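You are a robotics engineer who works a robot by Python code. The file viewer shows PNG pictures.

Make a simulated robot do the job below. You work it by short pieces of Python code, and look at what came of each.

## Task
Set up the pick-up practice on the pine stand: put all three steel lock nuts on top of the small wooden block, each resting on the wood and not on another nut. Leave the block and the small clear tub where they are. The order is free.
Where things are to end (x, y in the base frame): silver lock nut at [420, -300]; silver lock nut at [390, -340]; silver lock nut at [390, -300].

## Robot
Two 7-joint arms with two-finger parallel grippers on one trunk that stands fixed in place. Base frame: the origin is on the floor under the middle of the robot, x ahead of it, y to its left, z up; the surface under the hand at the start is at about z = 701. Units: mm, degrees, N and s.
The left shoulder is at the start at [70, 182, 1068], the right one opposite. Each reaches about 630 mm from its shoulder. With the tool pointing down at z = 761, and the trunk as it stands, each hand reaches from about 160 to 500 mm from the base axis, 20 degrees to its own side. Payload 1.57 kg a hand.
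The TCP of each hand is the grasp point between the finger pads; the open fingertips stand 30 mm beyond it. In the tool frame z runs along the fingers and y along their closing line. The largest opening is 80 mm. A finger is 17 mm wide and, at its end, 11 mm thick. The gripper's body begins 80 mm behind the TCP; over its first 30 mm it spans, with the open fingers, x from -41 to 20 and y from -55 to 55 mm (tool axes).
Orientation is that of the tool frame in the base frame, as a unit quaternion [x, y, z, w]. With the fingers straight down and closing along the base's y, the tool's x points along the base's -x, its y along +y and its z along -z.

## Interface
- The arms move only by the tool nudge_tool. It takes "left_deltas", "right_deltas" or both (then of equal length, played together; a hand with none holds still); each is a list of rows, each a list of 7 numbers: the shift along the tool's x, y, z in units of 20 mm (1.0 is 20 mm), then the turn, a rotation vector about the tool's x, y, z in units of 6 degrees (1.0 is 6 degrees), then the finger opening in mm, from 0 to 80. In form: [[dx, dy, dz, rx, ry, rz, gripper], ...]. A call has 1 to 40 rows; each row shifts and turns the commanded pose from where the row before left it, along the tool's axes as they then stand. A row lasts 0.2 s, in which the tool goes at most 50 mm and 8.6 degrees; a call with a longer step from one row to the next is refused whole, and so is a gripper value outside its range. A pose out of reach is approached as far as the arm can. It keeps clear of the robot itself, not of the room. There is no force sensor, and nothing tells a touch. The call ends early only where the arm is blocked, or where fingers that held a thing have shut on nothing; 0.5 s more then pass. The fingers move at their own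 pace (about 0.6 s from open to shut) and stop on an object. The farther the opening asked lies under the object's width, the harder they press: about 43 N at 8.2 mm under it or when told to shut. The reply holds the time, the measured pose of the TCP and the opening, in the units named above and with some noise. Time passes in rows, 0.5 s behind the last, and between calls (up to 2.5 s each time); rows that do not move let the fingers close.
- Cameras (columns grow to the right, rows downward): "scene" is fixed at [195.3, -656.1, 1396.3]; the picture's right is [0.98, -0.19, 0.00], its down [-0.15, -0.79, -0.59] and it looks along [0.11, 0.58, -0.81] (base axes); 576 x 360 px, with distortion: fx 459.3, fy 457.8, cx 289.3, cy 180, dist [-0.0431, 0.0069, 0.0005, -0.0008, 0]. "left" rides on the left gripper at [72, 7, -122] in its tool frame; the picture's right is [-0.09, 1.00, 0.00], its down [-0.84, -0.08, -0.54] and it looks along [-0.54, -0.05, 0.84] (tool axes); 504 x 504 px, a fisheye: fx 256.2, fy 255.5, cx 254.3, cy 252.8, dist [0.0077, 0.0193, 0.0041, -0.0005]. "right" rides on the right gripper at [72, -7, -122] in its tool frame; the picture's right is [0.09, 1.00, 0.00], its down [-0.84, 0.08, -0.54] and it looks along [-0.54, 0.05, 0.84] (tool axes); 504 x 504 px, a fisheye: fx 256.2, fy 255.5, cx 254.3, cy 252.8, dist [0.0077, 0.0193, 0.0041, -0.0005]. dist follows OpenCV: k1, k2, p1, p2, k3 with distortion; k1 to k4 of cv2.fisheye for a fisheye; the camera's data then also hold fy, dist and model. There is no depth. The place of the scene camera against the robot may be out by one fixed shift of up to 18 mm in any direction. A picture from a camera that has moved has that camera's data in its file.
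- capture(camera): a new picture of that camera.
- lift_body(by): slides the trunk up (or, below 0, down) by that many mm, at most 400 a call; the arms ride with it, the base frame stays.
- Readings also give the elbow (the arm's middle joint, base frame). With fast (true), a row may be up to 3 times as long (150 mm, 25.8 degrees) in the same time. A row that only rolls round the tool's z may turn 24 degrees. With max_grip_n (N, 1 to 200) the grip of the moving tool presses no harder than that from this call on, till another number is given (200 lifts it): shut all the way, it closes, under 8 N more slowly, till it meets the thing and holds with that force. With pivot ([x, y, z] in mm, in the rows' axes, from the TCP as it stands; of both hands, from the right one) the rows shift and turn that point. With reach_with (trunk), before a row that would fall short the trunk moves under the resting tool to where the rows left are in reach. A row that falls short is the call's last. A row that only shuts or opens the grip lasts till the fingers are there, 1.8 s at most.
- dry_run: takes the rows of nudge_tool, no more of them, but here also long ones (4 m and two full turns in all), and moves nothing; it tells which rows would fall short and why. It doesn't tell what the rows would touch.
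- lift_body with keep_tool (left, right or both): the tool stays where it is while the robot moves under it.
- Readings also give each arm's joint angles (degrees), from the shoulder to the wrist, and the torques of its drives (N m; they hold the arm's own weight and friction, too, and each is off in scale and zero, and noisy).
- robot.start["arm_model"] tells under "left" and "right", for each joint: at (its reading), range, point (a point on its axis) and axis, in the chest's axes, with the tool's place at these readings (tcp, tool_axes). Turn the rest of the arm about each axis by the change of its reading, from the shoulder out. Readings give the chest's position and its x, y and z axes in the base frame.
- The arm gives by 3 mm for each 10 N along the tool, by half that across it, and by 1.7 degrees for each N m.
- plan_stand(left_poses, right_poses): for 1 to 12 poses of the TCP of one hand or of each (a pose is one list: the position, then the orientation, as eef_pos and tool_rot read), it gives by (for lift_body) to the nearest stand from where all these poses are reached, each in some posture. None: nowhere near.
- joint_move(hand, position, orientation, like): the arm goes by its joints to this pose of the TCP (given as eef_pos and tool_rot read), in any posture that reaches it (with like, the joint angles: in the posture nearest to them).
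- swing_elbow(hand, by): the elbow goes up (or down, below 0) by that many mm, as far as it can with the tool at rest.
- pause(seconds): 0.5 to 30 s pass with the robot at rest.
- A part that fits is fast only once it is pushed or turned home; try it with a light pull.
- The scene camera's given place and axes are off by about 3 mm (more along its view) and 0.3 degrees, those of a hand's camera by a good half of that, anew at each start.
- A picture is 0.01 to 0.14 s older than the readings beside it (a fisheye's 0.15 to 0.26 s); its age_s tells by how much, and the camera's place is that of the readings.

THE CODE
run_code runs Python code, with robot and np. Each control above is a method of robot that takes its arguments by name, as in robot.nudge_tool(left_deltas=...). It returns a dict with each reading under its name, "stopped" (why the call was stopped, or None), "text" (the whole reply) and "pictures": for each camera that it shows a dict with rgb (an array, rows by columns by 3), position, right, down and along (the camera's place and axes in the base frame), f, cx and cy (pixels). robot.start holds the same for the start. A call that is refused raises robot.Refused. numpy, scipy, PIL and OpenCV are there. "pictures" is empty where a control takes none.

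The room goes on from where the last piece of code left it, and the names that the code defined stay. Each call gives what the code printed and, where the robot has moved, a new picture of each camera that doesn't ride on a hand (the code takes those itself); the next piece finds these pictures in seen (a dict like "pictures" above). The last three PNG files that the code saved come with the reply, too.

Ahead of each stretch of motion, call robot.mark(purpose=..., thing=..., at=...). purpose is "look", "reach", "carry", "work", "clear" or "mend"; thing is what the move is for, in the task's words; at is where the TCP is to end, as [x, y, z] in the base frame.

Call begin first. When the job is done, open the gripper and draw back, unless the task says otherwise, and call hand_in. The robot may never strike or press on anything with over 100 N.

Request:
begin()

```text
The code runs in /workdir/runs/start0.
time: 0.0
left_eef_pos: [329.2, -22.3, 946.2]
left_tool_rot: [0.0, 1.0, 0.002, 0.0]
left_gripper_width: 79.8
left_joint angles: [96.8, 2.7, -74.7, 86.0, -84.2, 105.9, -95.0]
left_joint torques: [7.13, 0.56, 2.48, -0.49, -0.02, 0.0, -0.03]
left_elbow: [285.2, 169.3, 1098.9]
right_eef_pos: [287.5, -334.6, 932.7]
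right_tool_rot: [-0.001, 1.0, 0.0, 0.0]
right_gripper_width: 80.3
right_joint angles: [48.6, 81.8, -24.0, 111.9, 94.2, -115.1, 27.6]
right_joint torques: [3.24, 3.26, 2.99, -0.21, -0.02, -0.12, 0.05]
right_elbow: [114.0, -396.7, 1057.9]
trunk travel left (down, up): [-705.0, 235.0]
chest position: [2.7, -2.6, 1068.3]
chest axes: [[1.0, 0.0002, -0.0023], [-0.0002, 1.0, 0.0019], [0.0023, -0.0019, 1.0]]
at 0 s; pictures: scene
```

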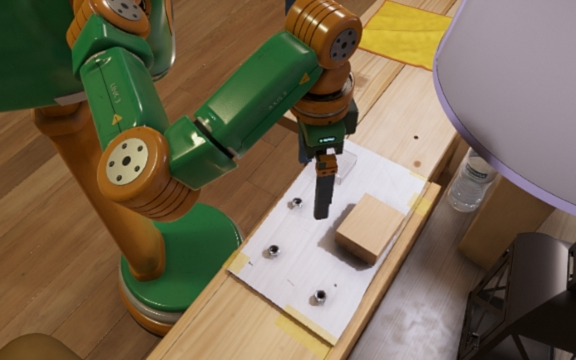

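```python
from PIL import Image
import cv2
print(robot.start.keys())
S=robot.capture(camera="scene"); R=robot.capture(camera="right"); L=robot.capture(camera="left")
print(S['text'])
ps=S['pictures']['scene']; pr=R['pictures']['right']; pl=L['pictures']['left']
for p in (ps,pr,pl): print({k:v for k,v in p.items() if k!='rgb'})
Image.fromarray(ps['rgb']).crop((210,120,470,360)).resize((1170,1080),Image.LANCZOS).save('s.png')
Image.fromarray(pr['rgb']).resize((1008,1008),Image.LANCZOS).save('r.png')
Image.fromarray(pl['rgb']).resize((1008,1008),Image.LANCZOS).save('l.png')
print(robot.start['arm_model'])
```

```text
dict_keys(['stopped', 'text', 'time', 'left_eef_pos', 'left_tool_rot', 'left_gripper_width', 'left_joint angles', 'left_joint torques', 'left_elbow', 'right_eef_pos', 'right_tool_rot', 'right_gripper_width', 'right_joint angles', 'right_joint torques', 'right_elbow', 'trunk travel left (down, up)', 'chest position', 'chest axes', 'pictures', 'arm_model'])
taken
{'position': array([ 195.3, -656.1, 1396.3]), 'right': array([ 0.9821, -0.1884,  0.    ]), 'down': array([-0.1518, -0.7913, -0.5923]), 'along': array([ 0.1116,  0.5817, -0.8057]), 'f': 459.3, 'cx': 289.3, 'cy': 180.0, 'fy': 457.8, 'dist': array([-0.0431,  0.0069,  0.0005, -0.0008,  0.    ]), 'model': 'radial', 'age_s': 0.093}
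{'position': array([ 215.3, -340.5, 1055.1]), 'right': array([-9.380e-02,  9.955e-01,  8.000e-04]), 'down': array([0.8378, 0.0785, 0.5404]), 'along': array([ 0.538 ,  0.0514, -0.8414]), 'f': 256.2, 'cx': 254.3, 'cy': 252.8, 'fy': 255.5, 'dist': array([ 0.0077,  0.0193,  0.0041, -0.0005]), 'model': 'fisheye', 'age_s': 0.168}
{'position': array([ 258.1,  -14.6, 1067.5]), 'right': array([0.0931, 0.9957, 0.0012]), 'down': array([ 0.8364, -0.0789,  0.5424]), 'along': array([ 0.5401, -0.0494, -0.8402]), 'f': 256.2, 'cx': 254.3, 'cy': 252.8, 'fy': 255.5, 'dist': array([ 0.0077,  0.0193,  0.0041, -0.0005]), 'model': 'fisheye', 'age_s': 0.192}
{'left': {'at': [96.76, 2.73, -74.71, 85.99, -84.23, 105.89, -95.02], 'range': [[-66.0, 170.0], [-23.0, 147.0], [-147.0, 147.0], [2.0, 144.0], [-164.0, 164.0], [-115.0, 115.0], [-172.0, 172.0]], 'point': [[67.6, 131.8, -0.3], [67.6, 184.1, -0.4], [132.6, 187.2, 7.4], [284.5, 172.9, 31.8], [312.0, 113.7, 51.9], [323.4, -17.5, 89.8], [323.6, -17.7, 34.8]], 'axis': [[0.0, -1.0, 0.0019], [-0.1199, 0.0019, 0.9928], [-0.9917, -0.0478, -0.1196], [0.1281, -0.2652, -0.9557], [-0.0832, 0.9573, -0.2768], [0.9961, 0.0878, 0.004], [-0.0042, 0.0028, 1.0]], 'slides': [False, False, False, False, False, False, False], 'tcp': [324.3, -18.1, -120.2], 'tool_axes': [[-1.0, -0.0002, -0.0042], [-0.0002, 1.0, -0.0028], [0.0042, -0.0028, -1.0]]}, 'right': {'at': [48.57, 81.76, -23.98, 111.85, 94.16, -115.1, 27.63], 'range': [[-66.0, 170.0], [-23.0, 147.0], [-147.0, 147.0], [2.0, 144.0], [-164.0, 164.0], [-115.0, 115.0], [-172.0, 172.0]], 'point': [[67.6, -127.8, 0.2], [67.6, -180.0, 0.3], [74.6, -244.9, -5.8], [111.4, -394.9, -10.5], [172.8, -387.6, 18.5], [282.4, -329.6, 76.8], [282.6, -329.8, 21.8]], 'axis': [[0.0, -1.0, 0.0019], [-0.66, -0.0014, -0.7513], [0.1077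, -0.9899, -0.0927], [-0.4112, -0.1292, 0.9024], [0.8001, 0.4232, 0.4252], [0.4655, -0.885, 0.005], [0.0032, -0.0039, -1.0]], 'slides': [False, False, False, False, False, False, False], 'tcp': [283.1, -330.4, -133.2], 'tool_axes': [[-1.0, -0.002, -0.0032], [-0.0019, 1.0, -0.0039], [0.0032, -0.0039, -1.0]]}}
at 0 s; pictures: s.png, r.png, l.png
```

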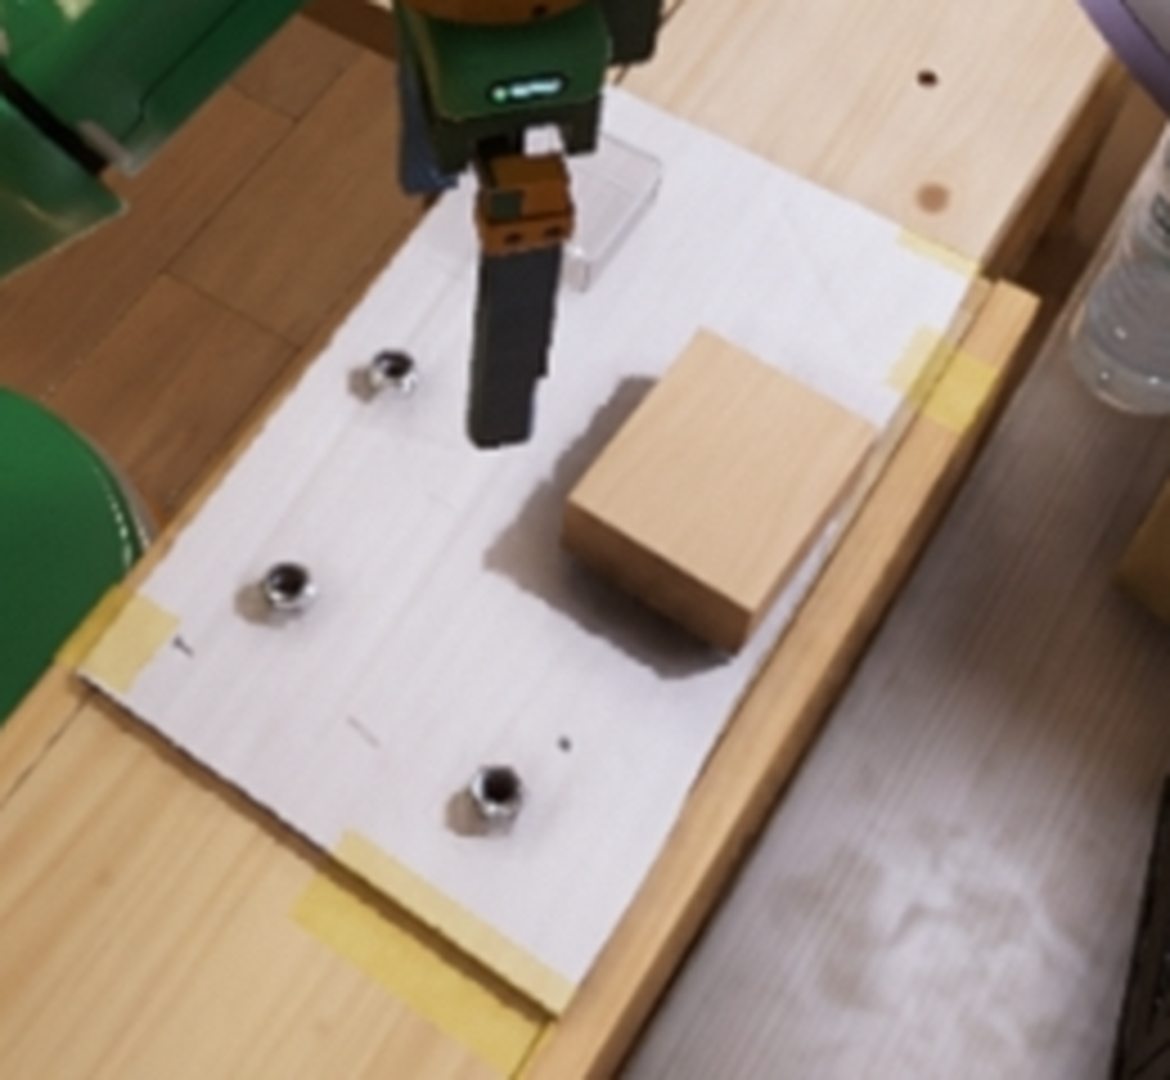

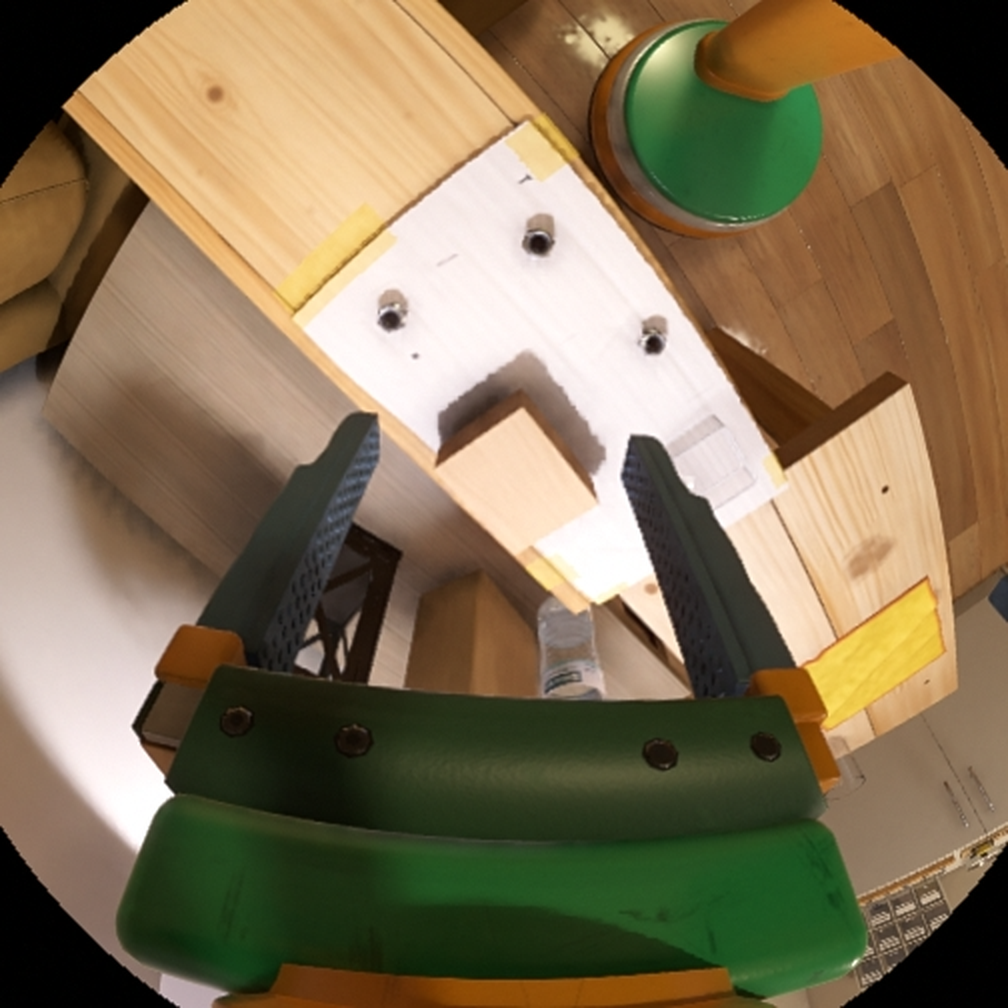

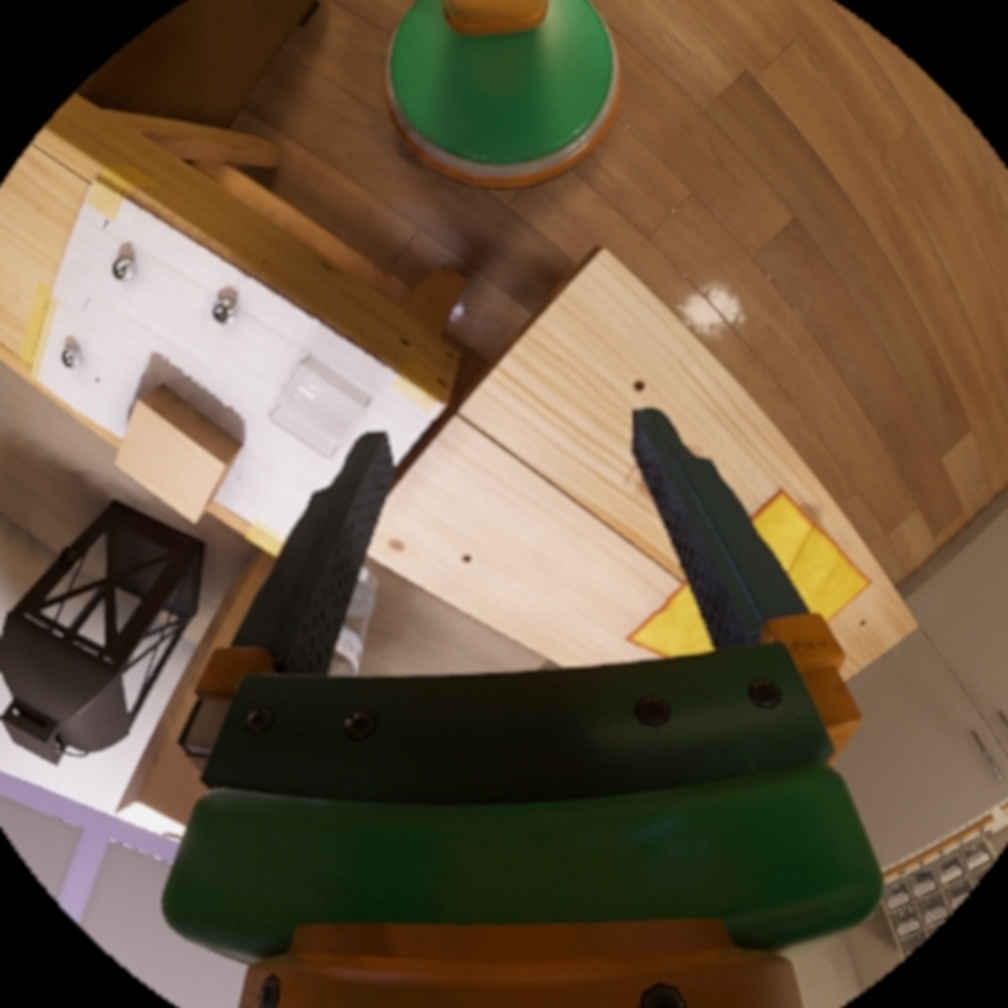

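```python
from scipy.spatial.transform import Rotation as Rot
def Kof(p): return np.array([[p['f'],0,p['cx']],[0,p['fy'],p['cy']],[0,0,1.]])
def ray(p,uv):
    pt=np.array([[uv]],float)
    if p['model']=='fisheye': n=cv2.fisheye.undistortPoints(pt,Kof(p),np.array(p['dist'],float))[0,0]
    else: n=cv2.undistortPoints(pt,Kof(p),np.array(p['dist'],float))[0,0]
    d=n[0]*p['right']+n[1]*p['down']+p['along']
    return p['position'],d/np.linalg.norm(d)
def proj(p,X):
    X=np.atleast_2d(np.array(X,float))-p['position']
    c=np.stack([X@p['right'],X@p['down'],X@p['along']],1)
    if p['model']=='fisheye': return cv2.fisheye.projectPoints(c[:,None],np.zeros(3),np.zeros(3),Kof(p),np.array(p['dist'],float))[0][:,0]
    return cv2.projectPoints(c[:,None],np.zeros(3),np.zeros(3),Kof(p),np.array(p['dist'],float))[0][:,0]
def onz(p,uv,z):
    o,d=ray(p,uv); return o+d*(z-o[2])/d[2]
def tri(*obs):
    A=np.zeros((3,3));b=np.zeros(3);rs=[ray(p,uv) for p,uv in obs]
    for o,d in rs:
        M=np.eye(3)-np.outer(d,d);A+=M;b+=M@o
    X=np.linalg.solve(A,b)
    return X,[round(float(np.linalg.norm(np.cross(X-o,d))),1) for o,d in rs]
def crop(p,c,h,s,pts=None):
    x0,y0=int(round(c[0]))-h,int(round(c[1]))-h
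    im=np.array(Image.fromarray(p['rgb']).crop((x0,y0,x0+2*h,y0+2*h)).resize((2*h*s,2*h*s),Image.BICUBIC))
    for k in range(2*h):
        if (x0+k)%5==0:
            x=int((k+.5)*s); cv2.line(im,(x,0),(x,6),(255,0,0),1)
            if (x0+k)%10==0: cv2.putText(im,str(x0+k),(x-12,18),0,0.4,(255,0,0),1)
        if (y0+k)%5==0:
            y=int((k+.5)*s); cv2.line(im,(0,y),(6,y),(255,0,0),1)
            if (y0+k)%10==0: cv2.putText(im,str(y0+k),(8,y+4),0,0.4,(255,0,0),1)
    if pts is not None:
        for poly in pts:
            q=(np.atleast_2d(poly)-[x0,y0]+.5)*s
            if len(q)==1: cv2.circle(im,tuple(int(v) for v in q[0]),2,(0,255,0),-1)
            else: cv2.polylines(im,[np.round(q).astype(np.int32)],True,(0,255,0),1)
    return im
obs={'A':[(273.5,250.5),(269,121),(61,134)],'B':[(297,202),(326,170),(111,155)],'C':[(320,296),(195,158),(35,178)]}
rows=[]
for k,v in obs.items():
    rows.append(np.hstack([crop(p,c,16,11) for p,c in zip((ps,pr,pl),v)]))
    print(k,tri((ps,v[0]),(pr,v[1]),(pl,v[2])),tri((pr,v[1]),(pl,v[2])))
Image.fromarray(np.vstack(rows)).save('n.png')
Image.fromarray(np.hstack([crop(pr,(258,235),55,6),crop(pl,(88,225),55,6)])).save('b.png')
```

```text
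A (array([ 234.83791048, -312.7120285 ,  722.96488746]), [6.0, 8.0, 3.6]) (array([ 234.24384334, -319.68544679,  709.52977745]), [1.3, 1.3])
B (array([ 290.02984545, -228.70708057,  723.91487014]), [7.3, 8.5, 2.2]) (array([ 290.54147777, -233.44239021,  711.75146889]), [1.3, 1.3])
C (array([ 290.2346396 , -403.07395958,  723.81304627]), [6.0, 8.6, 4.5]) (array([ 291.61278169, -414.94422303,  706.94060326]), [0.5, 0.5])
at 0 s; pictures: n.png, b.png
```

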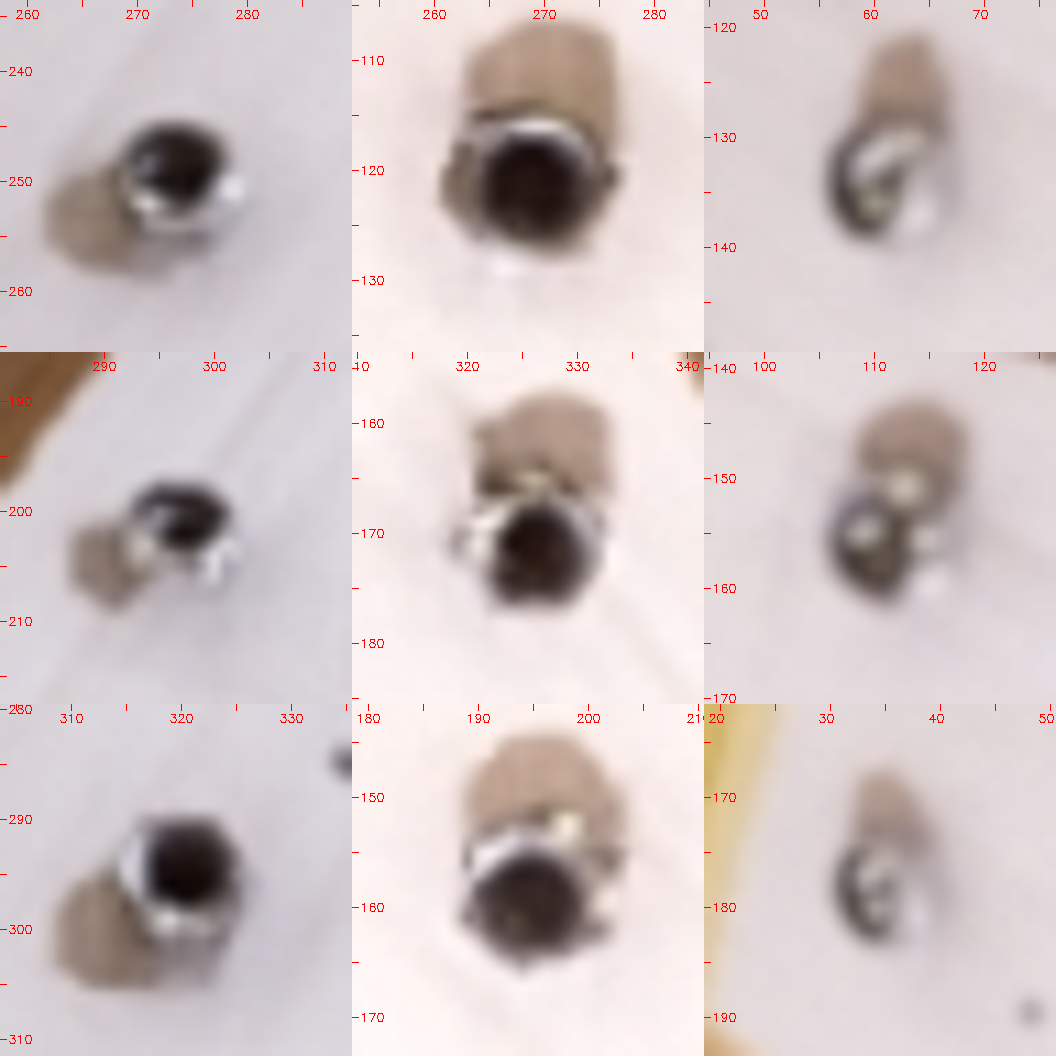

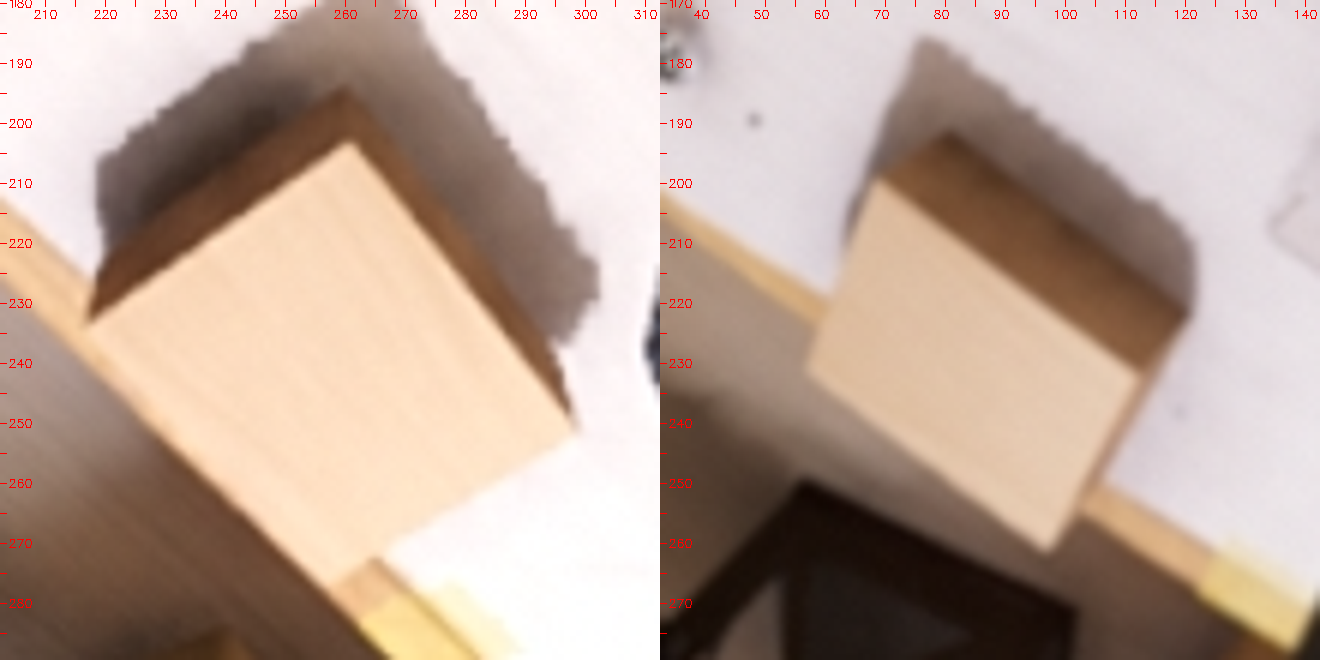

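```python
def s2(x,y): return (210+x/4.5-.5,120+y/4.5-.5)
cor=[(s2(567,498),(260.7,203),(69,199)),(s2(752,612),(217,233.5),(56.5,231)),(s2(876,429),(257,277.5),(97,261.5)),(s2(702,328),(299,251.3),(112.5,232.5))]
BC=[]
for a,b,c in cor:
    X,e=tri((pr,b),(pl,c));BC.append(X);print(X.round(1),e, (onz(ps,a,X[2])-X).round(1))
print('bottom',tri((pr,(260,194)),(pl,(81,191))))
print('dot',tri((pr,(207.3,177.5)),(pl,(48.3,189.5))), onz(ps,s2(564,743),701))
print('paper corner',tri((pr,(264.5,60.5)),(pl,(47.5,90))), onz(ps,s2(78,671),701))
BC=np.array(BC);print(BC.mean(0),np.linalg.norm(BC-np.roll(BC,1,0),axis=1))
for uv in [(268.7,121.3),(326,171.8),(194.7,159.5)]: print(onz(pr,uv,713))
# lamp
for uv in [(433,60),(470,145),(520,190),(575,212)]:
    print([onz(ps,uv,z).round() for z in (900,1000,1100)])
Image.fromarray(ps['rgb']).resize((1440,900),Image.LANCZOS).save('s.png')
```

```text
[ 339.1 -320.1  738.4] [0.1, 0.1] [ 2.7 23.6  0. ]
[ 389.4 -376.5  740.7] [0.3, 0.3] [ 4.5 21.4  0. ]
[ 460.4 -312.8  741.5] [0.5, 0.5] [ 1.5 21.5  0. ]
[ 408.4 -256.   740. ] [0.3, 0.3] [ 3.1 22.4  0. ]
bottom (array([ 339.1952662 , -320.23466542,  702.01305431]), [0.0, 0.0])
dot (array([ 320.84667601, -397.83856727,  700.63216118]), [0.3, 0.3]) [ 324.17860326 -374.17642932  701.        ]
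paper corner (array([ 154.4244531 , -333.46755061,  701.07533643]), [2.3, 2.3]) [ 156.30537243 -313.25223846  701.        ]
[ 399.31558882 -316.36004415  740.19114266] [94.34742069 75.57979345 95.31145462 77.02862085]
[ 233.16608995 -320.07145912  713.        ]
[ 291.57641407 -233.23151093  713.        ]
[ 291.87556093 -413.9315265   713.        ]
[array([548., -97., 900.]), array([ 477., -210., 1000.]), array([ 406., -322., 1100.])]
[array([ 530., -285.,  900.]), array([ 463., -360., 1000.]), array([ 395., -435., 1100.])]
[array([ 564., -372.,  900.]), array([ 489., -429., 1000.]), array([ 415., -487., 1100.])]
[array([ 618., -418.,  900.]), array([ 533., -466., 1000.]), array([ 448., -514., 1100.])]
at 0 s; pictures: s.png
```

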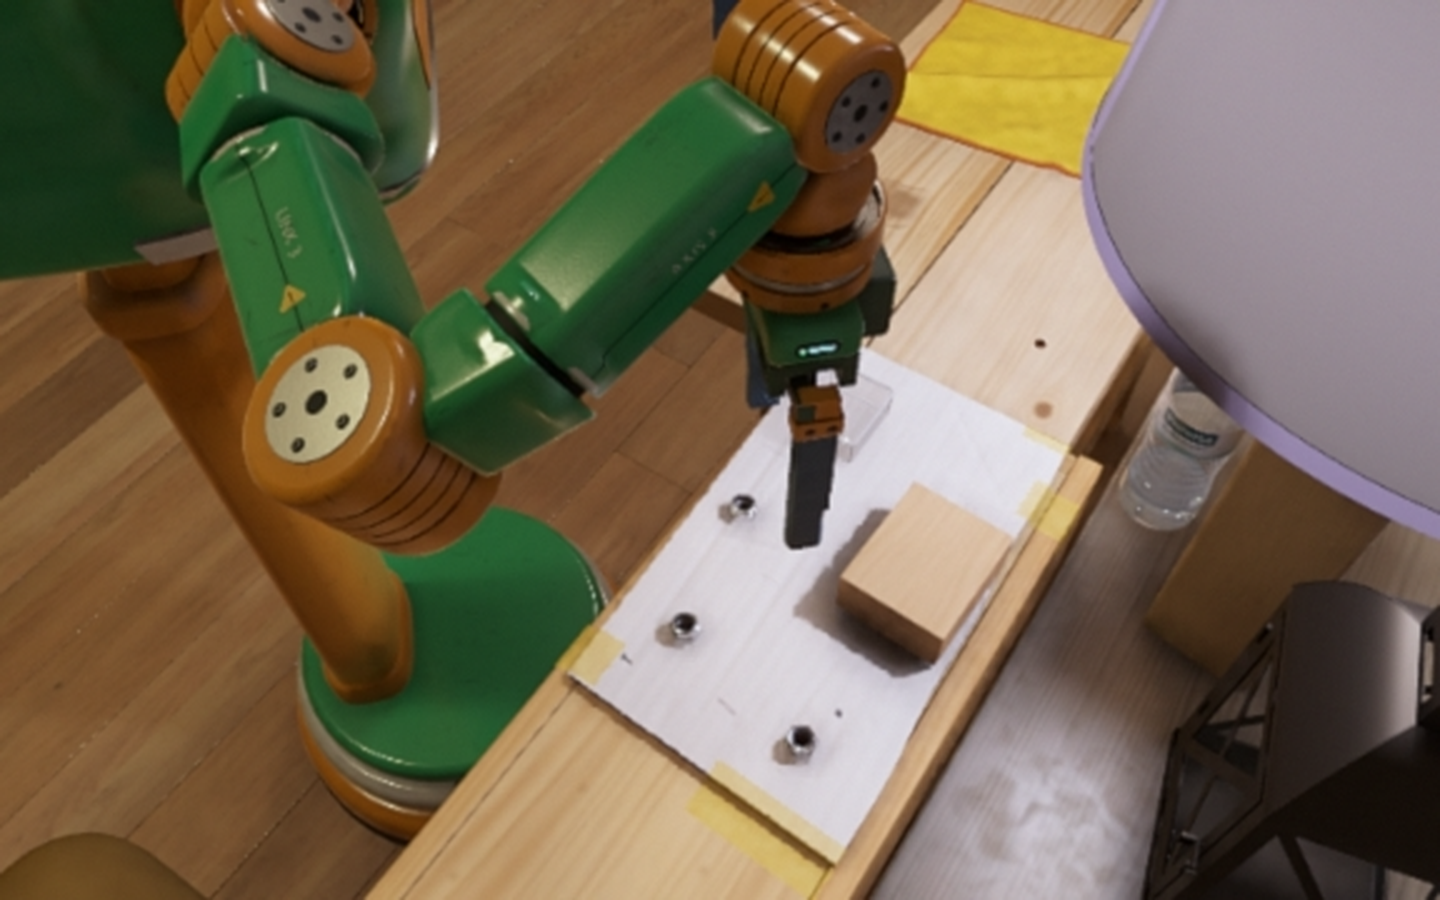

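```python
from scipy.optimize import least_squares
P3=list(BC)+[np.array([320.8,-397.8,700.6]),np.array([154.4,-333.5,701]),np.array([233.2,-320,713]),np.array([291.6,-233.2,713]),np.array([291.9,-413.9,713])]
U=[c[0] for c in cor]+[s2(564,743),s2(78,671),(273.5,248.5),(297,200.5),(320.3,294.3)]
def shifted(p,d): q=dict(p);q['position']=p['position']+d;return q
r=least_squares(lambda d:np.r_[(proj(shifted(ps,d),P3)-U).ravel(),d/30],np.zeros(3));print(r.x,r.fun.round(1));SD=r.x
psc=shifted(ps,SD)
rimS=[(1082,170),(1088,235),(1110,290),(1150,345),(1200,392),(1270,447),(1350,495),(1436,540)]
rimS=[(x/2.5-.3,y/2.5-.3) for x,y in rimS]
Image.fromarray(crop(pl,(60,420),60,8)).save('l.png')
rimL=[(2,387.5),(30,396.5),(60,405.5),(88,415.5)]
def res(v):
    return [np.linalg.norm(onz(psc,u,v[2])[:2]-v[:2])-v[3] for u in rimS]+[np.linalg.norm(onz(pl,u,v[2])[:2]-v[:2])-v[3] for u in rimL]
for u in rimL: print(ray(pl,u))
for z in (850,900,950,1000,1050):
    P=np.array([onz(psc,u,z)[:2] for u in rimS])
    r=least_squares(lambda v:np.linalg.norm(P-v[:2],axis=1)-v[2],[700,-300,200]);print(z,r.x.round(),r.fun.round(1),[onz(pl,u,z).round() for u in rimL])
```

```text
[ -3.19329027 -22.54329247   0.18167681] [ 0.5  0.6 -1.  -0.5  0.7 -0.6  0.  -0.   0.   0.8  0.6 -1.3 -0.6  0.2
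  0.   0.3 -0.2  0.6 -0.1 -0.8  0. ]
(array([ 258.1,  -14.6, 1067.5]), array([ 0.53227451, -0.82801917, -0.17626146]))
(array([ 258.1,  -14.6, 1067.5]), array([ 0.60409236, -0.77125668, -0.20058803]))
(array([ 258.1,  -14.6, 1067.5]), array([ 0.67715595, -0.70120174, -0.22310524]))
(array([ 258.1,  -14.6, 1067.5]), array([ 0.7433496 , -0.62695804, -0.23314157]))
850 [ 833. -196.  286.] [-1.6  0.7  2.3  1.4 -1.5 -1.9 -2.   2.5] [array([  915., -1036.,   850.]), array([ 913., -851.,  850.]), array([ 918., -698.,  850.]), array([ 952., -599.,  850.])]
900 [ 774. -240.  260.] [-1.4  0.6  2.1  1.3 -1.3 -1.7 -1.8  2.3] [array([ 764., -801.,  900.]), array([ 763., -659.,  900.]), array([ 766., -541.,  900.]), array([ 792., -465.,  900.])]
950 [ 715. -284.  234.] [-1.3  0.5  1.9  1.2 -1.2 -1.5 -1.6  2.1] [array([ 613., -567.,  950.]), array([ 612., -466.,  950.]), array([ 615., -384.,  950.]), array([ 633., -331.,  950.])]
1000 [ 657. -329.  208.] [-1.1  0.5  1.7  1.  -1.1 -1.4 -1.4  1.8] [array([ 462., -332., 1000.]), array([ 461., -274., 1000.]), array([ 463., -227., 1000.]), array([ 473., -196., 1000.])]
1050 [ 598. -373.  181.] [-1.   0.4  1.5  0.9 -0.9 -1.2 -1.3  1.6] [array([ 311.,  -97., 1050.]), array([ 311.,  -82., 1050.]), array([ 311.,  -70., 1050.]), array([ 314.,  -62., 1050.])]
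at 0 s; pictures: l.png
```

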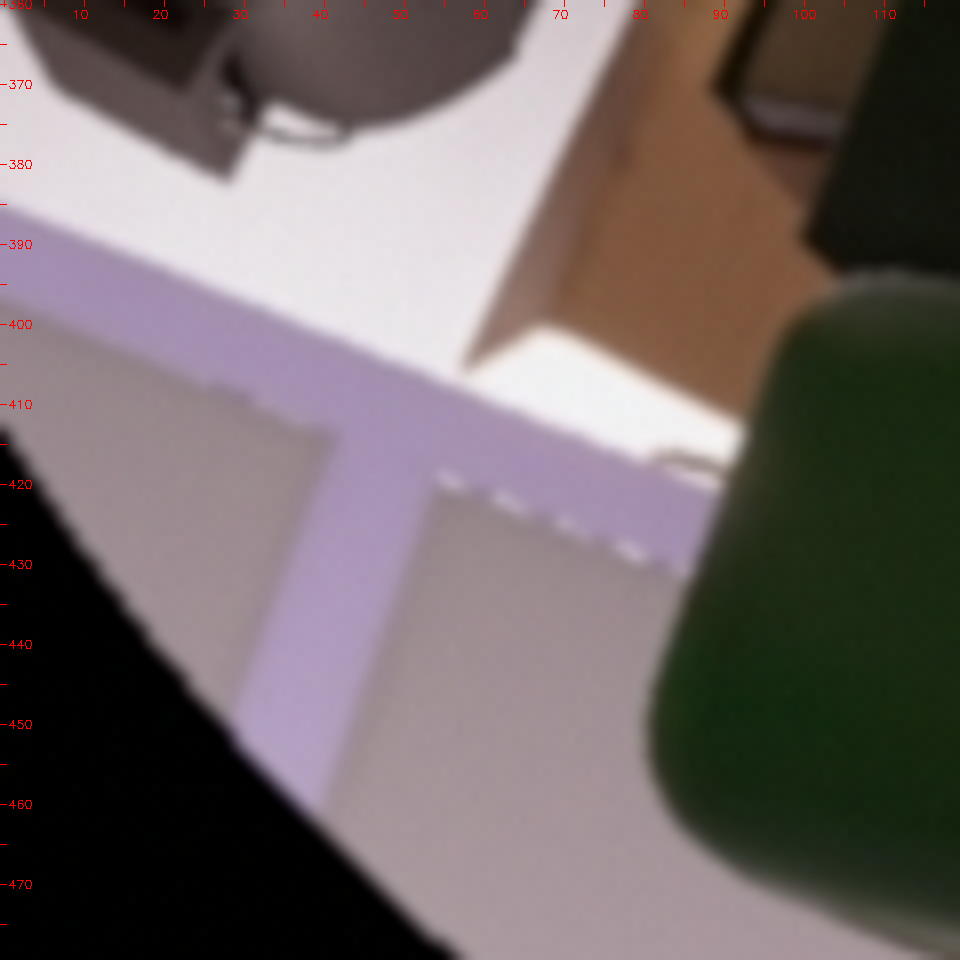

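```python
rimL=[(0.5,385.5),(30,397),(60,408.5),(88,420)]
r=least_squares(res,[657,-329,1000,208]);print(r.x.round(),r.fun.round(1));LAMP=r.x
R0=Rot.from_quat([0,1,0,0])
def ori(yaw,tilt=15): return Rot.from_euler('z',yaw,degrees=True)*Rot.from_euler('y',-tilt,degrees=True)*R0
print(ori(0).as_matrix().round(2))
def tcp_for(pt,Rr,d=26): return np.array(pt,float)-Rr.apply([0,0,d])
state=robot.start
def cur(): return np.array(state['right_eef_pos'],float),Rot.from_quat(state['right_tool_rot'])
def rows_from(poses,start=None):
    p,Rr=start or cur();rows=[]
    for q,Q,g in poses:
        rows.append([float(v) for v in np.r_[Rr.inv().apply(q-p)/20,(Rr.inv()*Q).as_rotvec(degrees=True)/6,g]]);p,Rr=q,Q
    return rows
N={'A':np.array([233.2,-320.]),'B':np.array([291.4,-233.2]),'C':np.array([291.8,-414.])}
T=[np.array(t,float) for t in ([420,-300],[390,-340],[390,-300])]
ps_=[]
for k,t in zip('ACB',T):
    for xy,z,y in ((N[k],770,-21),(N[k],709,-21),(N[k],775,-21),(t,775,-15),(t,748,-15),(t,780,-15)):
        Q=ori(y);p=tcp_for([*xy,z],Q);ps_.append((p,Q,40));w=p-Q.apply([0,0,210])
        print(k,p.round(),'wrist',w.round(),'to rim',round(np.linalg.norm(w[:2]-LAMP[:2])-LAMP[3]))
print(robot.dry_run(right_deltas=rows_from(ps_))['text'])
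```

```text
[ 672. -325. 1001.  222.] [-3.2  0.5  2.7  2.5  0.5 -0.3 -1.4  0.4 -2.9 -2.3  2.1  1.4]
[[-0.97  0.    0.26]
 [ 0.    1.    0.  ]
 [-0.26  0.   -0.97]]
A [ 227. -318.  795.] wrist [ 176. -298.  998.] to rim 274
A [ 227. -318.  734.] wrist [ 176. -298.  937.] to rim 274
A [ 227. -318.  800.] wrist [ 176. -298. 1003.] to rim 274
A [ 414. -298.  800.] wrist [ 361. -284. 1003.] to rim 91
A [ 414. -298.  773.] wrist [ 361. -284.  976.] to rim 91
A [ 414. -298.  805.] wrist [ 361. -284. 1008.] to rim 91
C [ 286. -412.  795.] wrist [ 235. -392.  998.] to rim 220
C [ 286. -412.  734.] wrist [ 235. -392.  937.] to rim 220
C [ 286. -412.  800.] wrist [ 235. -392. 1003.] to rim 220
C [ 384. -338.  800.] wrist [ 331. -324. 1003.] to rim 118
C [ 384. -338.  773.] wrist [ 331. -324.  976.] to rim 118
C [ 384. -338.  805.] wrist [ 331. -324. 1008.] to rim 118
B [ 285. -231.  795.] wrist [ 234. -211.  998.] to rim 229
B [ 285. -231.  734.] wrist [ 234. -211.  937.] to rim 229
B [ 285. -231.  800.] wrist [ 234. -211. 1003.] to rim 229
B [ 384. -298.  800.] wrist [ 331. -284. 1003.] to rim 121
B [ 384. -298.  773.] wrist [ 331. -284.  976.] to rim 121
B [ 384. -298.  805.] wrist [ 331. -284. 1008.] to rim 121
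right hand would fall short: row 1, 3 (row 1: joint 4 at its end (1 is at the shoulder); short by 7.0 mm and 1.0 degrees; another posture of the arm reaches the last pose; with reach_with the robot looks for a place from which the rows are in reach)
at 0 s; pictures: scene
```

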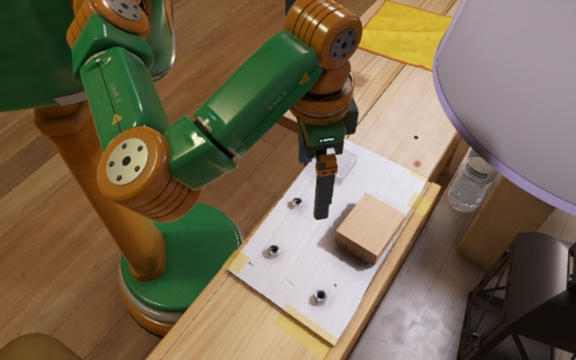

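```python
from scipy.spatial.transform import Slerp
for k,c,us in (('C',(195.3,158.3),[(202,162.5),(194,165.5),(188.5,161)]),('A',(268.7,121),[(260.5,121.5),(277,120.5)]),('B',(325.7,170.5),[(318.5,171),(321,165),(329,164)])):
    c3=onz(pr,c,708);print(k,c3.round(1),[ (round(np.degrees(np.arctan2(*(onz(pr,u,708)-c3)[1::-1]))%60),round(np.linalg.norm(onz(pr,u,708)-c3),1)) for u in us])
def ease(t): return t*t*(3-2*t)
def line(p1,Q1,g0,g1,n,start=None):
    p0,Q0=start or cur();sl=Slerp([0,1],Rot.concatenate([Q0,Q1]))
    return [(p0+(p1-p0)*ease(t),sl(ease(t)),g1 if g0 is None else g0+(g1-g0)*t) for t in np.arange(1,n+1)/n]
ps_=[]
for k,t,tl in zip('CAB',T,(14,9,10)):
    for xy,z,y in ((N[k],755,-10),(N[k],709,-10),(N[k],765,-10),(t,770,-10),(t,748,-10),(t,780,-10)):
        Q=ori(y,tl);p=tcp_for([*xy,z],Q);ps_.append((p,Q,40))
print(robot.dry_run(right_deltas=rows_from(ps_))['text'])
```

```text
C [ 291.2 -414.2  708. ] [(60, np.float64(11.1)), (51, np.float64(10.6)), (54, np.float64(10.5))]
A [ 233.  -319.8  708. ] [(40, np.float64(10.6)), (40, np.float64(10.8))]
B [ 290.9 -232.5  708. ] [(43, np.float64(10.5)), (50, np.float64(10.8)), (44, np.float64(10.5))]
every row is in reach
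at 0 s; pictures: scene
```

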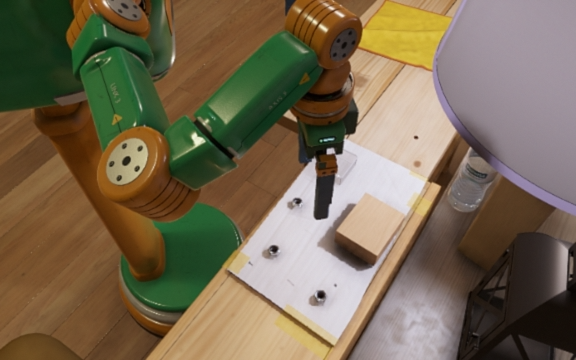

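```python
def go(poses,**kw):
    global state
    state=robot.nudge_tool(right_deltas=rows_from(poses),**kw)
    p,Q=cur()
    print('stopped',state['stopped'],'pos',p,'err',(p-poses[-1][0]).round(1),(Q*poses[-1][1].inv()).as_rotvec(degrees=True).round(1),'w',state['right_gripper_width'],'q',state['right_joint angles'],'tq',state['right_joint torques'],'elbow',state['right_elbow'])
def snap(): return robot.capture(camera='right')['pictures']['right']
def hexa(c,z,a,r=10.97): return [[c[0]+r*np.cos(np.radians(a+60*i)),c[1]+r*np.sin(np.radians(a+60*i)),z] for i in range(6)]
def circ(c,z,r): return [[c[0]+r*np.cos(t),c[1]+r*np.sin(t),z] for t in np.linspace(0,2*np.pi,30)]
Q=ori(-5,14);p=tcp_for([291.4,-414.1,742],Q)
robot.mark(purpose='reach',thing='silver lock nut',at=tcp_for([291.4,-414.1,709],Q).tolist())
go(line(p,Q,80,40,8))
h1=snap()
Image.fromarray(h1['rgb']).resize((1008,1008),Image.LANCZOS).save('r.png')
c=proj(h1,[291.4,-414.1,708])[0]
Image.fromarray(np.hstack([crop(h1,c,32,10),crop(h1,c,32,10,[proj(h1,hexa([291.4,-414.1],z,55)) for z in (701,711)])])).save('n.png')
```

```text
stopped None pos [ 285.3 -413.3  767.6] err [0.2 0.3 0.4] [-0.1  0.3 -0.1] w 40.0 q [26.6, 100.8, -62.1, 104.4, 86.9, -40.3, 14.1] tq [2.52, 5.66, 3.05, -0.32, -0.12, 0.03, 0.08] elbow [68.8, -400.3, 1091.0]
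at 3 s; pictures: scene, r.png, n.png
```

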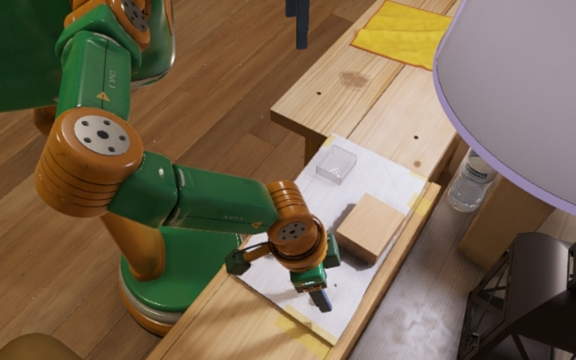

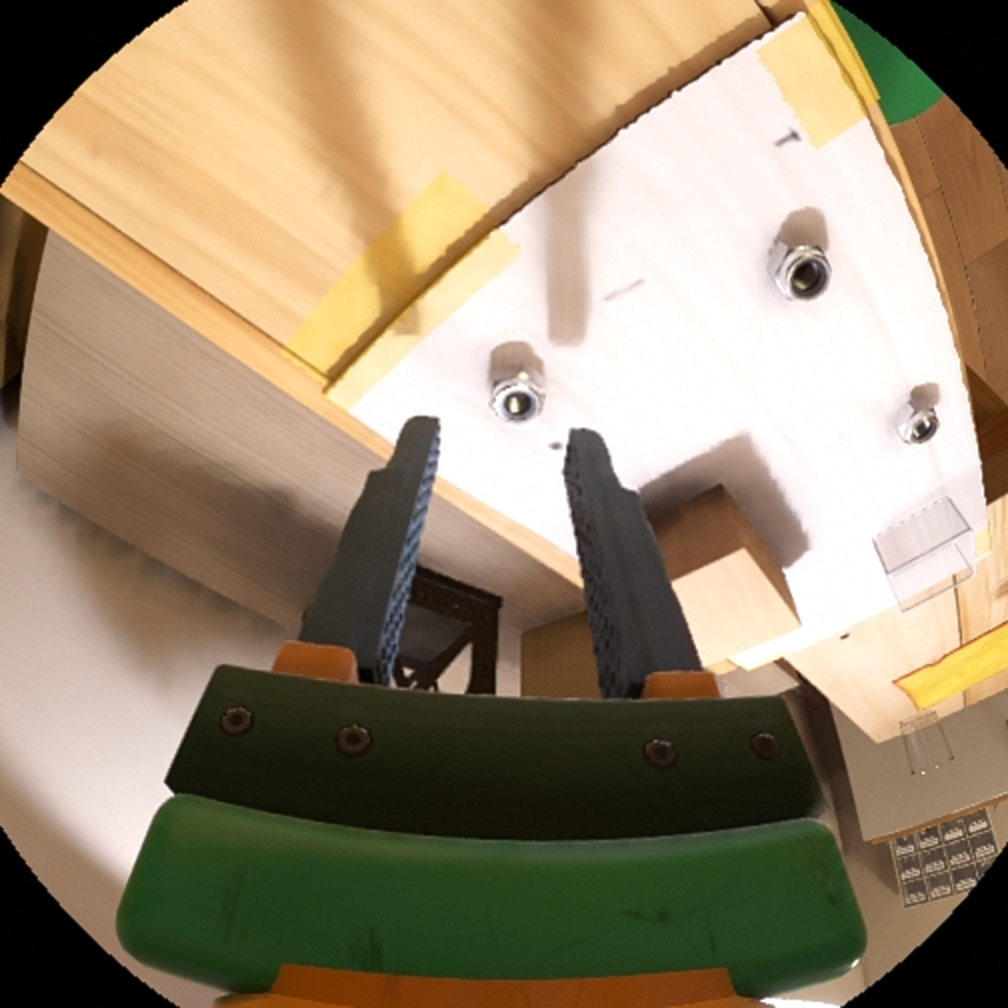

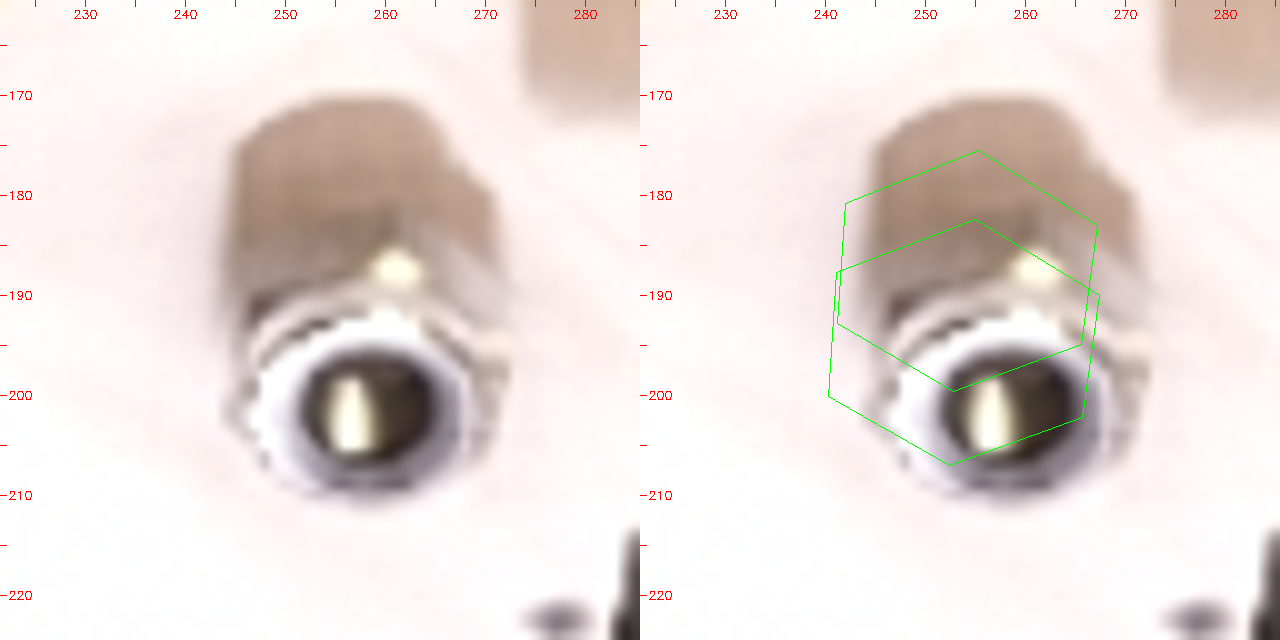

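```python
hs=[snap() for i in range(4)]
for h in hs: print(h['position'],h['along'],h['age_s'])
h1=hs[-1]
def fingers(h,w,pose=None):
    p,Q=pose or cur();out=[]
    for s in (-1,1):
        out.append(proj(h,p+Q.apply([[8.5,s*w/2,30],[-8.5,s*w/2,30],[-8.5,s*(w/2+11),30],[8.5,s*(w/2+11),30]])))
        out.append(proj(h,p+Q.apply([[8.5,s*w/2,30],[-8.5,s*w/2,30],[-8.5,s*w/2,0],[8.5,s*w/2,0]])))
    return out
Image.fromarray(crop(h1,(252,225),64,9,fingers(h1,40))).save('f.png')
print('dot',tri((pr,(207.3,177.5)),(h1,(277.5,222.7))),onz(h1,(277.5,222.7),701),onz(pr,(207.3,177.5),701))
print('top',tri((pr,(194.7,159.5)),(h1,(258.3,201.5))))
print('blk',tri((pr,(260.7,203)),(h1,(372.3,273.5))),tri((pr,(260,194)),(h1,(360.5,241.5))))
Image.fromarray(np.hstack([crop(h1,(400,132),30,10),crop(h1,(458,210),30,10)])).save('n.png')
```

```text
[ 187.  -409.7  868.6] [ 0.7248 -0.017  -0.6888] 0.198
[ 187.  -409.7  868.6] [ 0.7248 -0.017  -0.6888] 0.198
[ 187.  -409.7  868.6] [ 0.7248 -0.017  -0.6888] 0.198
[ 187.  -409.7  868.6] [ 0.7248 -0.017  -0.6888] 0.198
dot (array([ 316.92475848, -395.5577579 ,  711.90822436]), [0.4, 0.4]) [ 325.67536837 -394.18167749  701.        ] [ 320.3760287  -397.71545653  701.        ]
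top (array([ 289.4008173 , -411.19789506,  722.63804249]), [0.7, 0.7])
blk (array([ 334.26643884, -320.29566322,  749.28347194]), [0.7, 0.7]) (array([ 335.15104339, -320.30665131,  712.1318269 ]), [0.7, 0.7])
at 3 s; pictures: f.png, n.png
```

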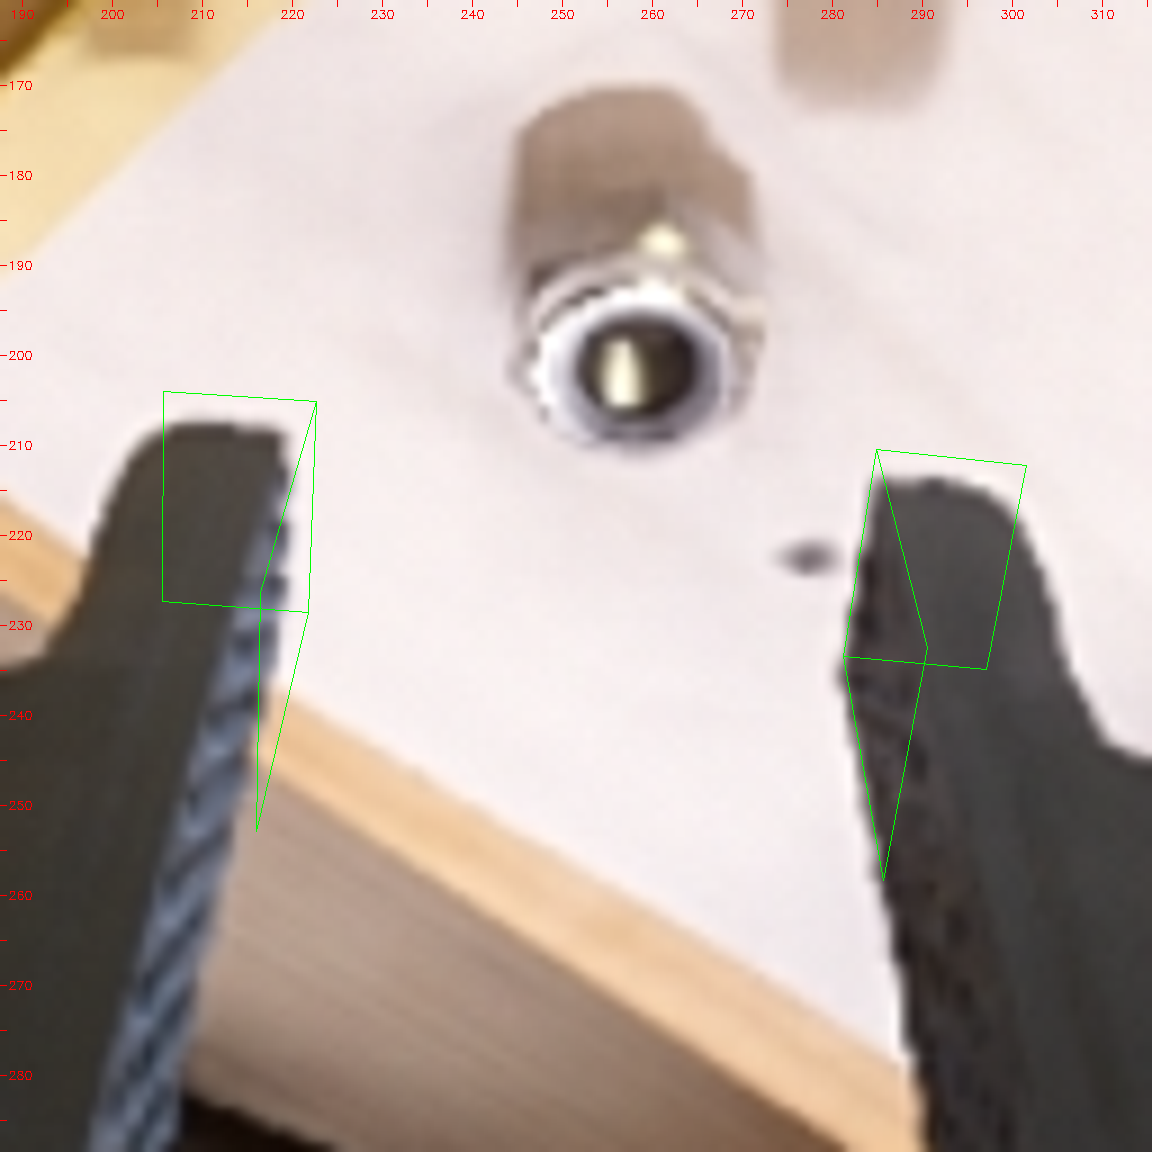

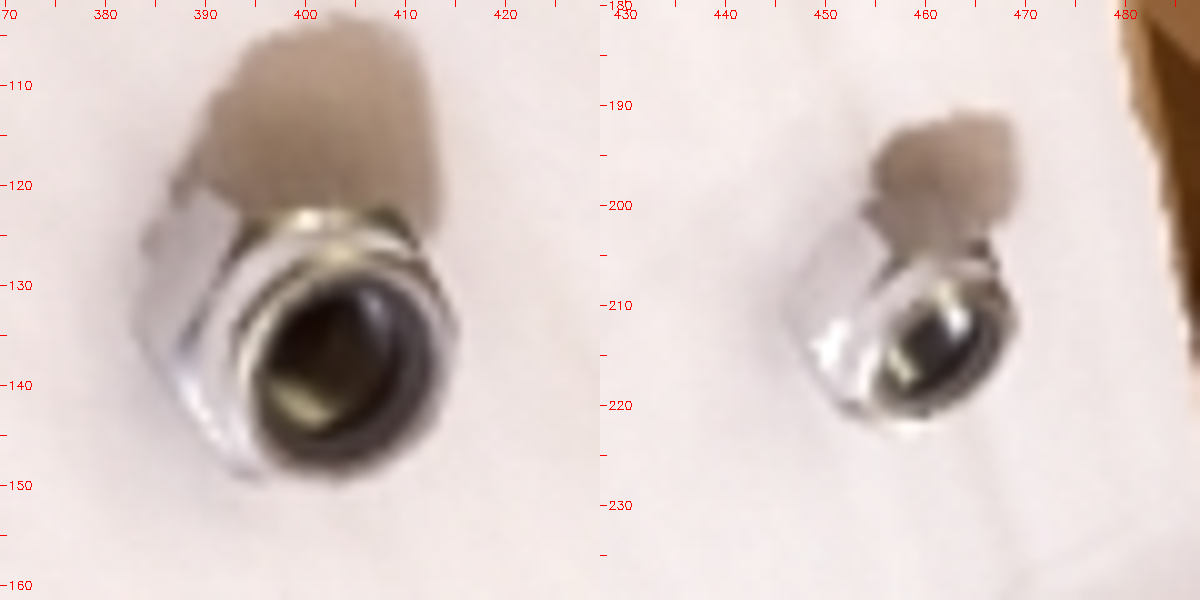

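```python
pose0=(np.array(robot.start['right_eef_pos']),Rot.from_quat(robot.start['right_tool_rot']))
poseL=(np.array(robot.start['left_eef_pos']),Rot.from_quat(robot.start['left_tool_rot']))
pose1=cur()
h1=dict(h1);h1['rgb']=np.mean([h['rgb'] for h in hs],0).astype(np.uint8)
Image.fromarray(np.vstack([np.hstack([crop(pr,(182,220),25,12,fingers(pr,80,pose0)),crop(pr,(320,232),25,12,fingers(pr,80,pose0))]),np.hstack([crop(pl,(188,230),25,12,fingers(pl,80,poseL)),crop(pl,(324,220),25,12,fingers(pl,80,poseL))])])).save('f.png')
l1=robot.capture(camera='left')['pictures']['left'];s1=robot.capture(camera='scene')['pictures']['scene']
print(l1['position'],l1['along'],state['chest position'],state['chest axes'])
Image.fromarray(np.hstack([crop(l1,(60,190),60,6,fingers(l1,40)),crop(shifted(s1,SD),(320,290),30,12,fingers(shifted(s1,SD),40))])).save('l.png')
def ortho(p,z,x0=130,x1=480,y0=-500,y1=-130,s=2):
    xs=np.arange(x0,x1,1/s);ys=np.arange(y0,y1,1/s);X,Y=np.meshgrid(xs,ys,indexing='ij')
    uv=proj(p,np.c_[X.ravel(),Y.ravel(),np.full(X.size,z)]).reshape(*X.shape,2).astype(np.float32)
    return cv2.remap(p['rgb'],uv[...,0],uv[...,1],cv2.INTER_CUBIC)
Image.fromarray(np.vstack([np.hstack([ortho(pr,701),ortho(h1,701)]),np.hstack([ortho(pl,701),ortho(psc,701)])])).save('o.png')
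```

```text
[ 258.6  -14.7 1067.5] [ 0.5392 -0.0485 -0.8408] [2.4, -2.9, 1068.3] [[1.0, 0.0, -0.002], [0.0, 1.0, 0.0022], [0.002, -0.0022, 1.0]]
at 3 s; pictures: f.png, l.png, o.png
```

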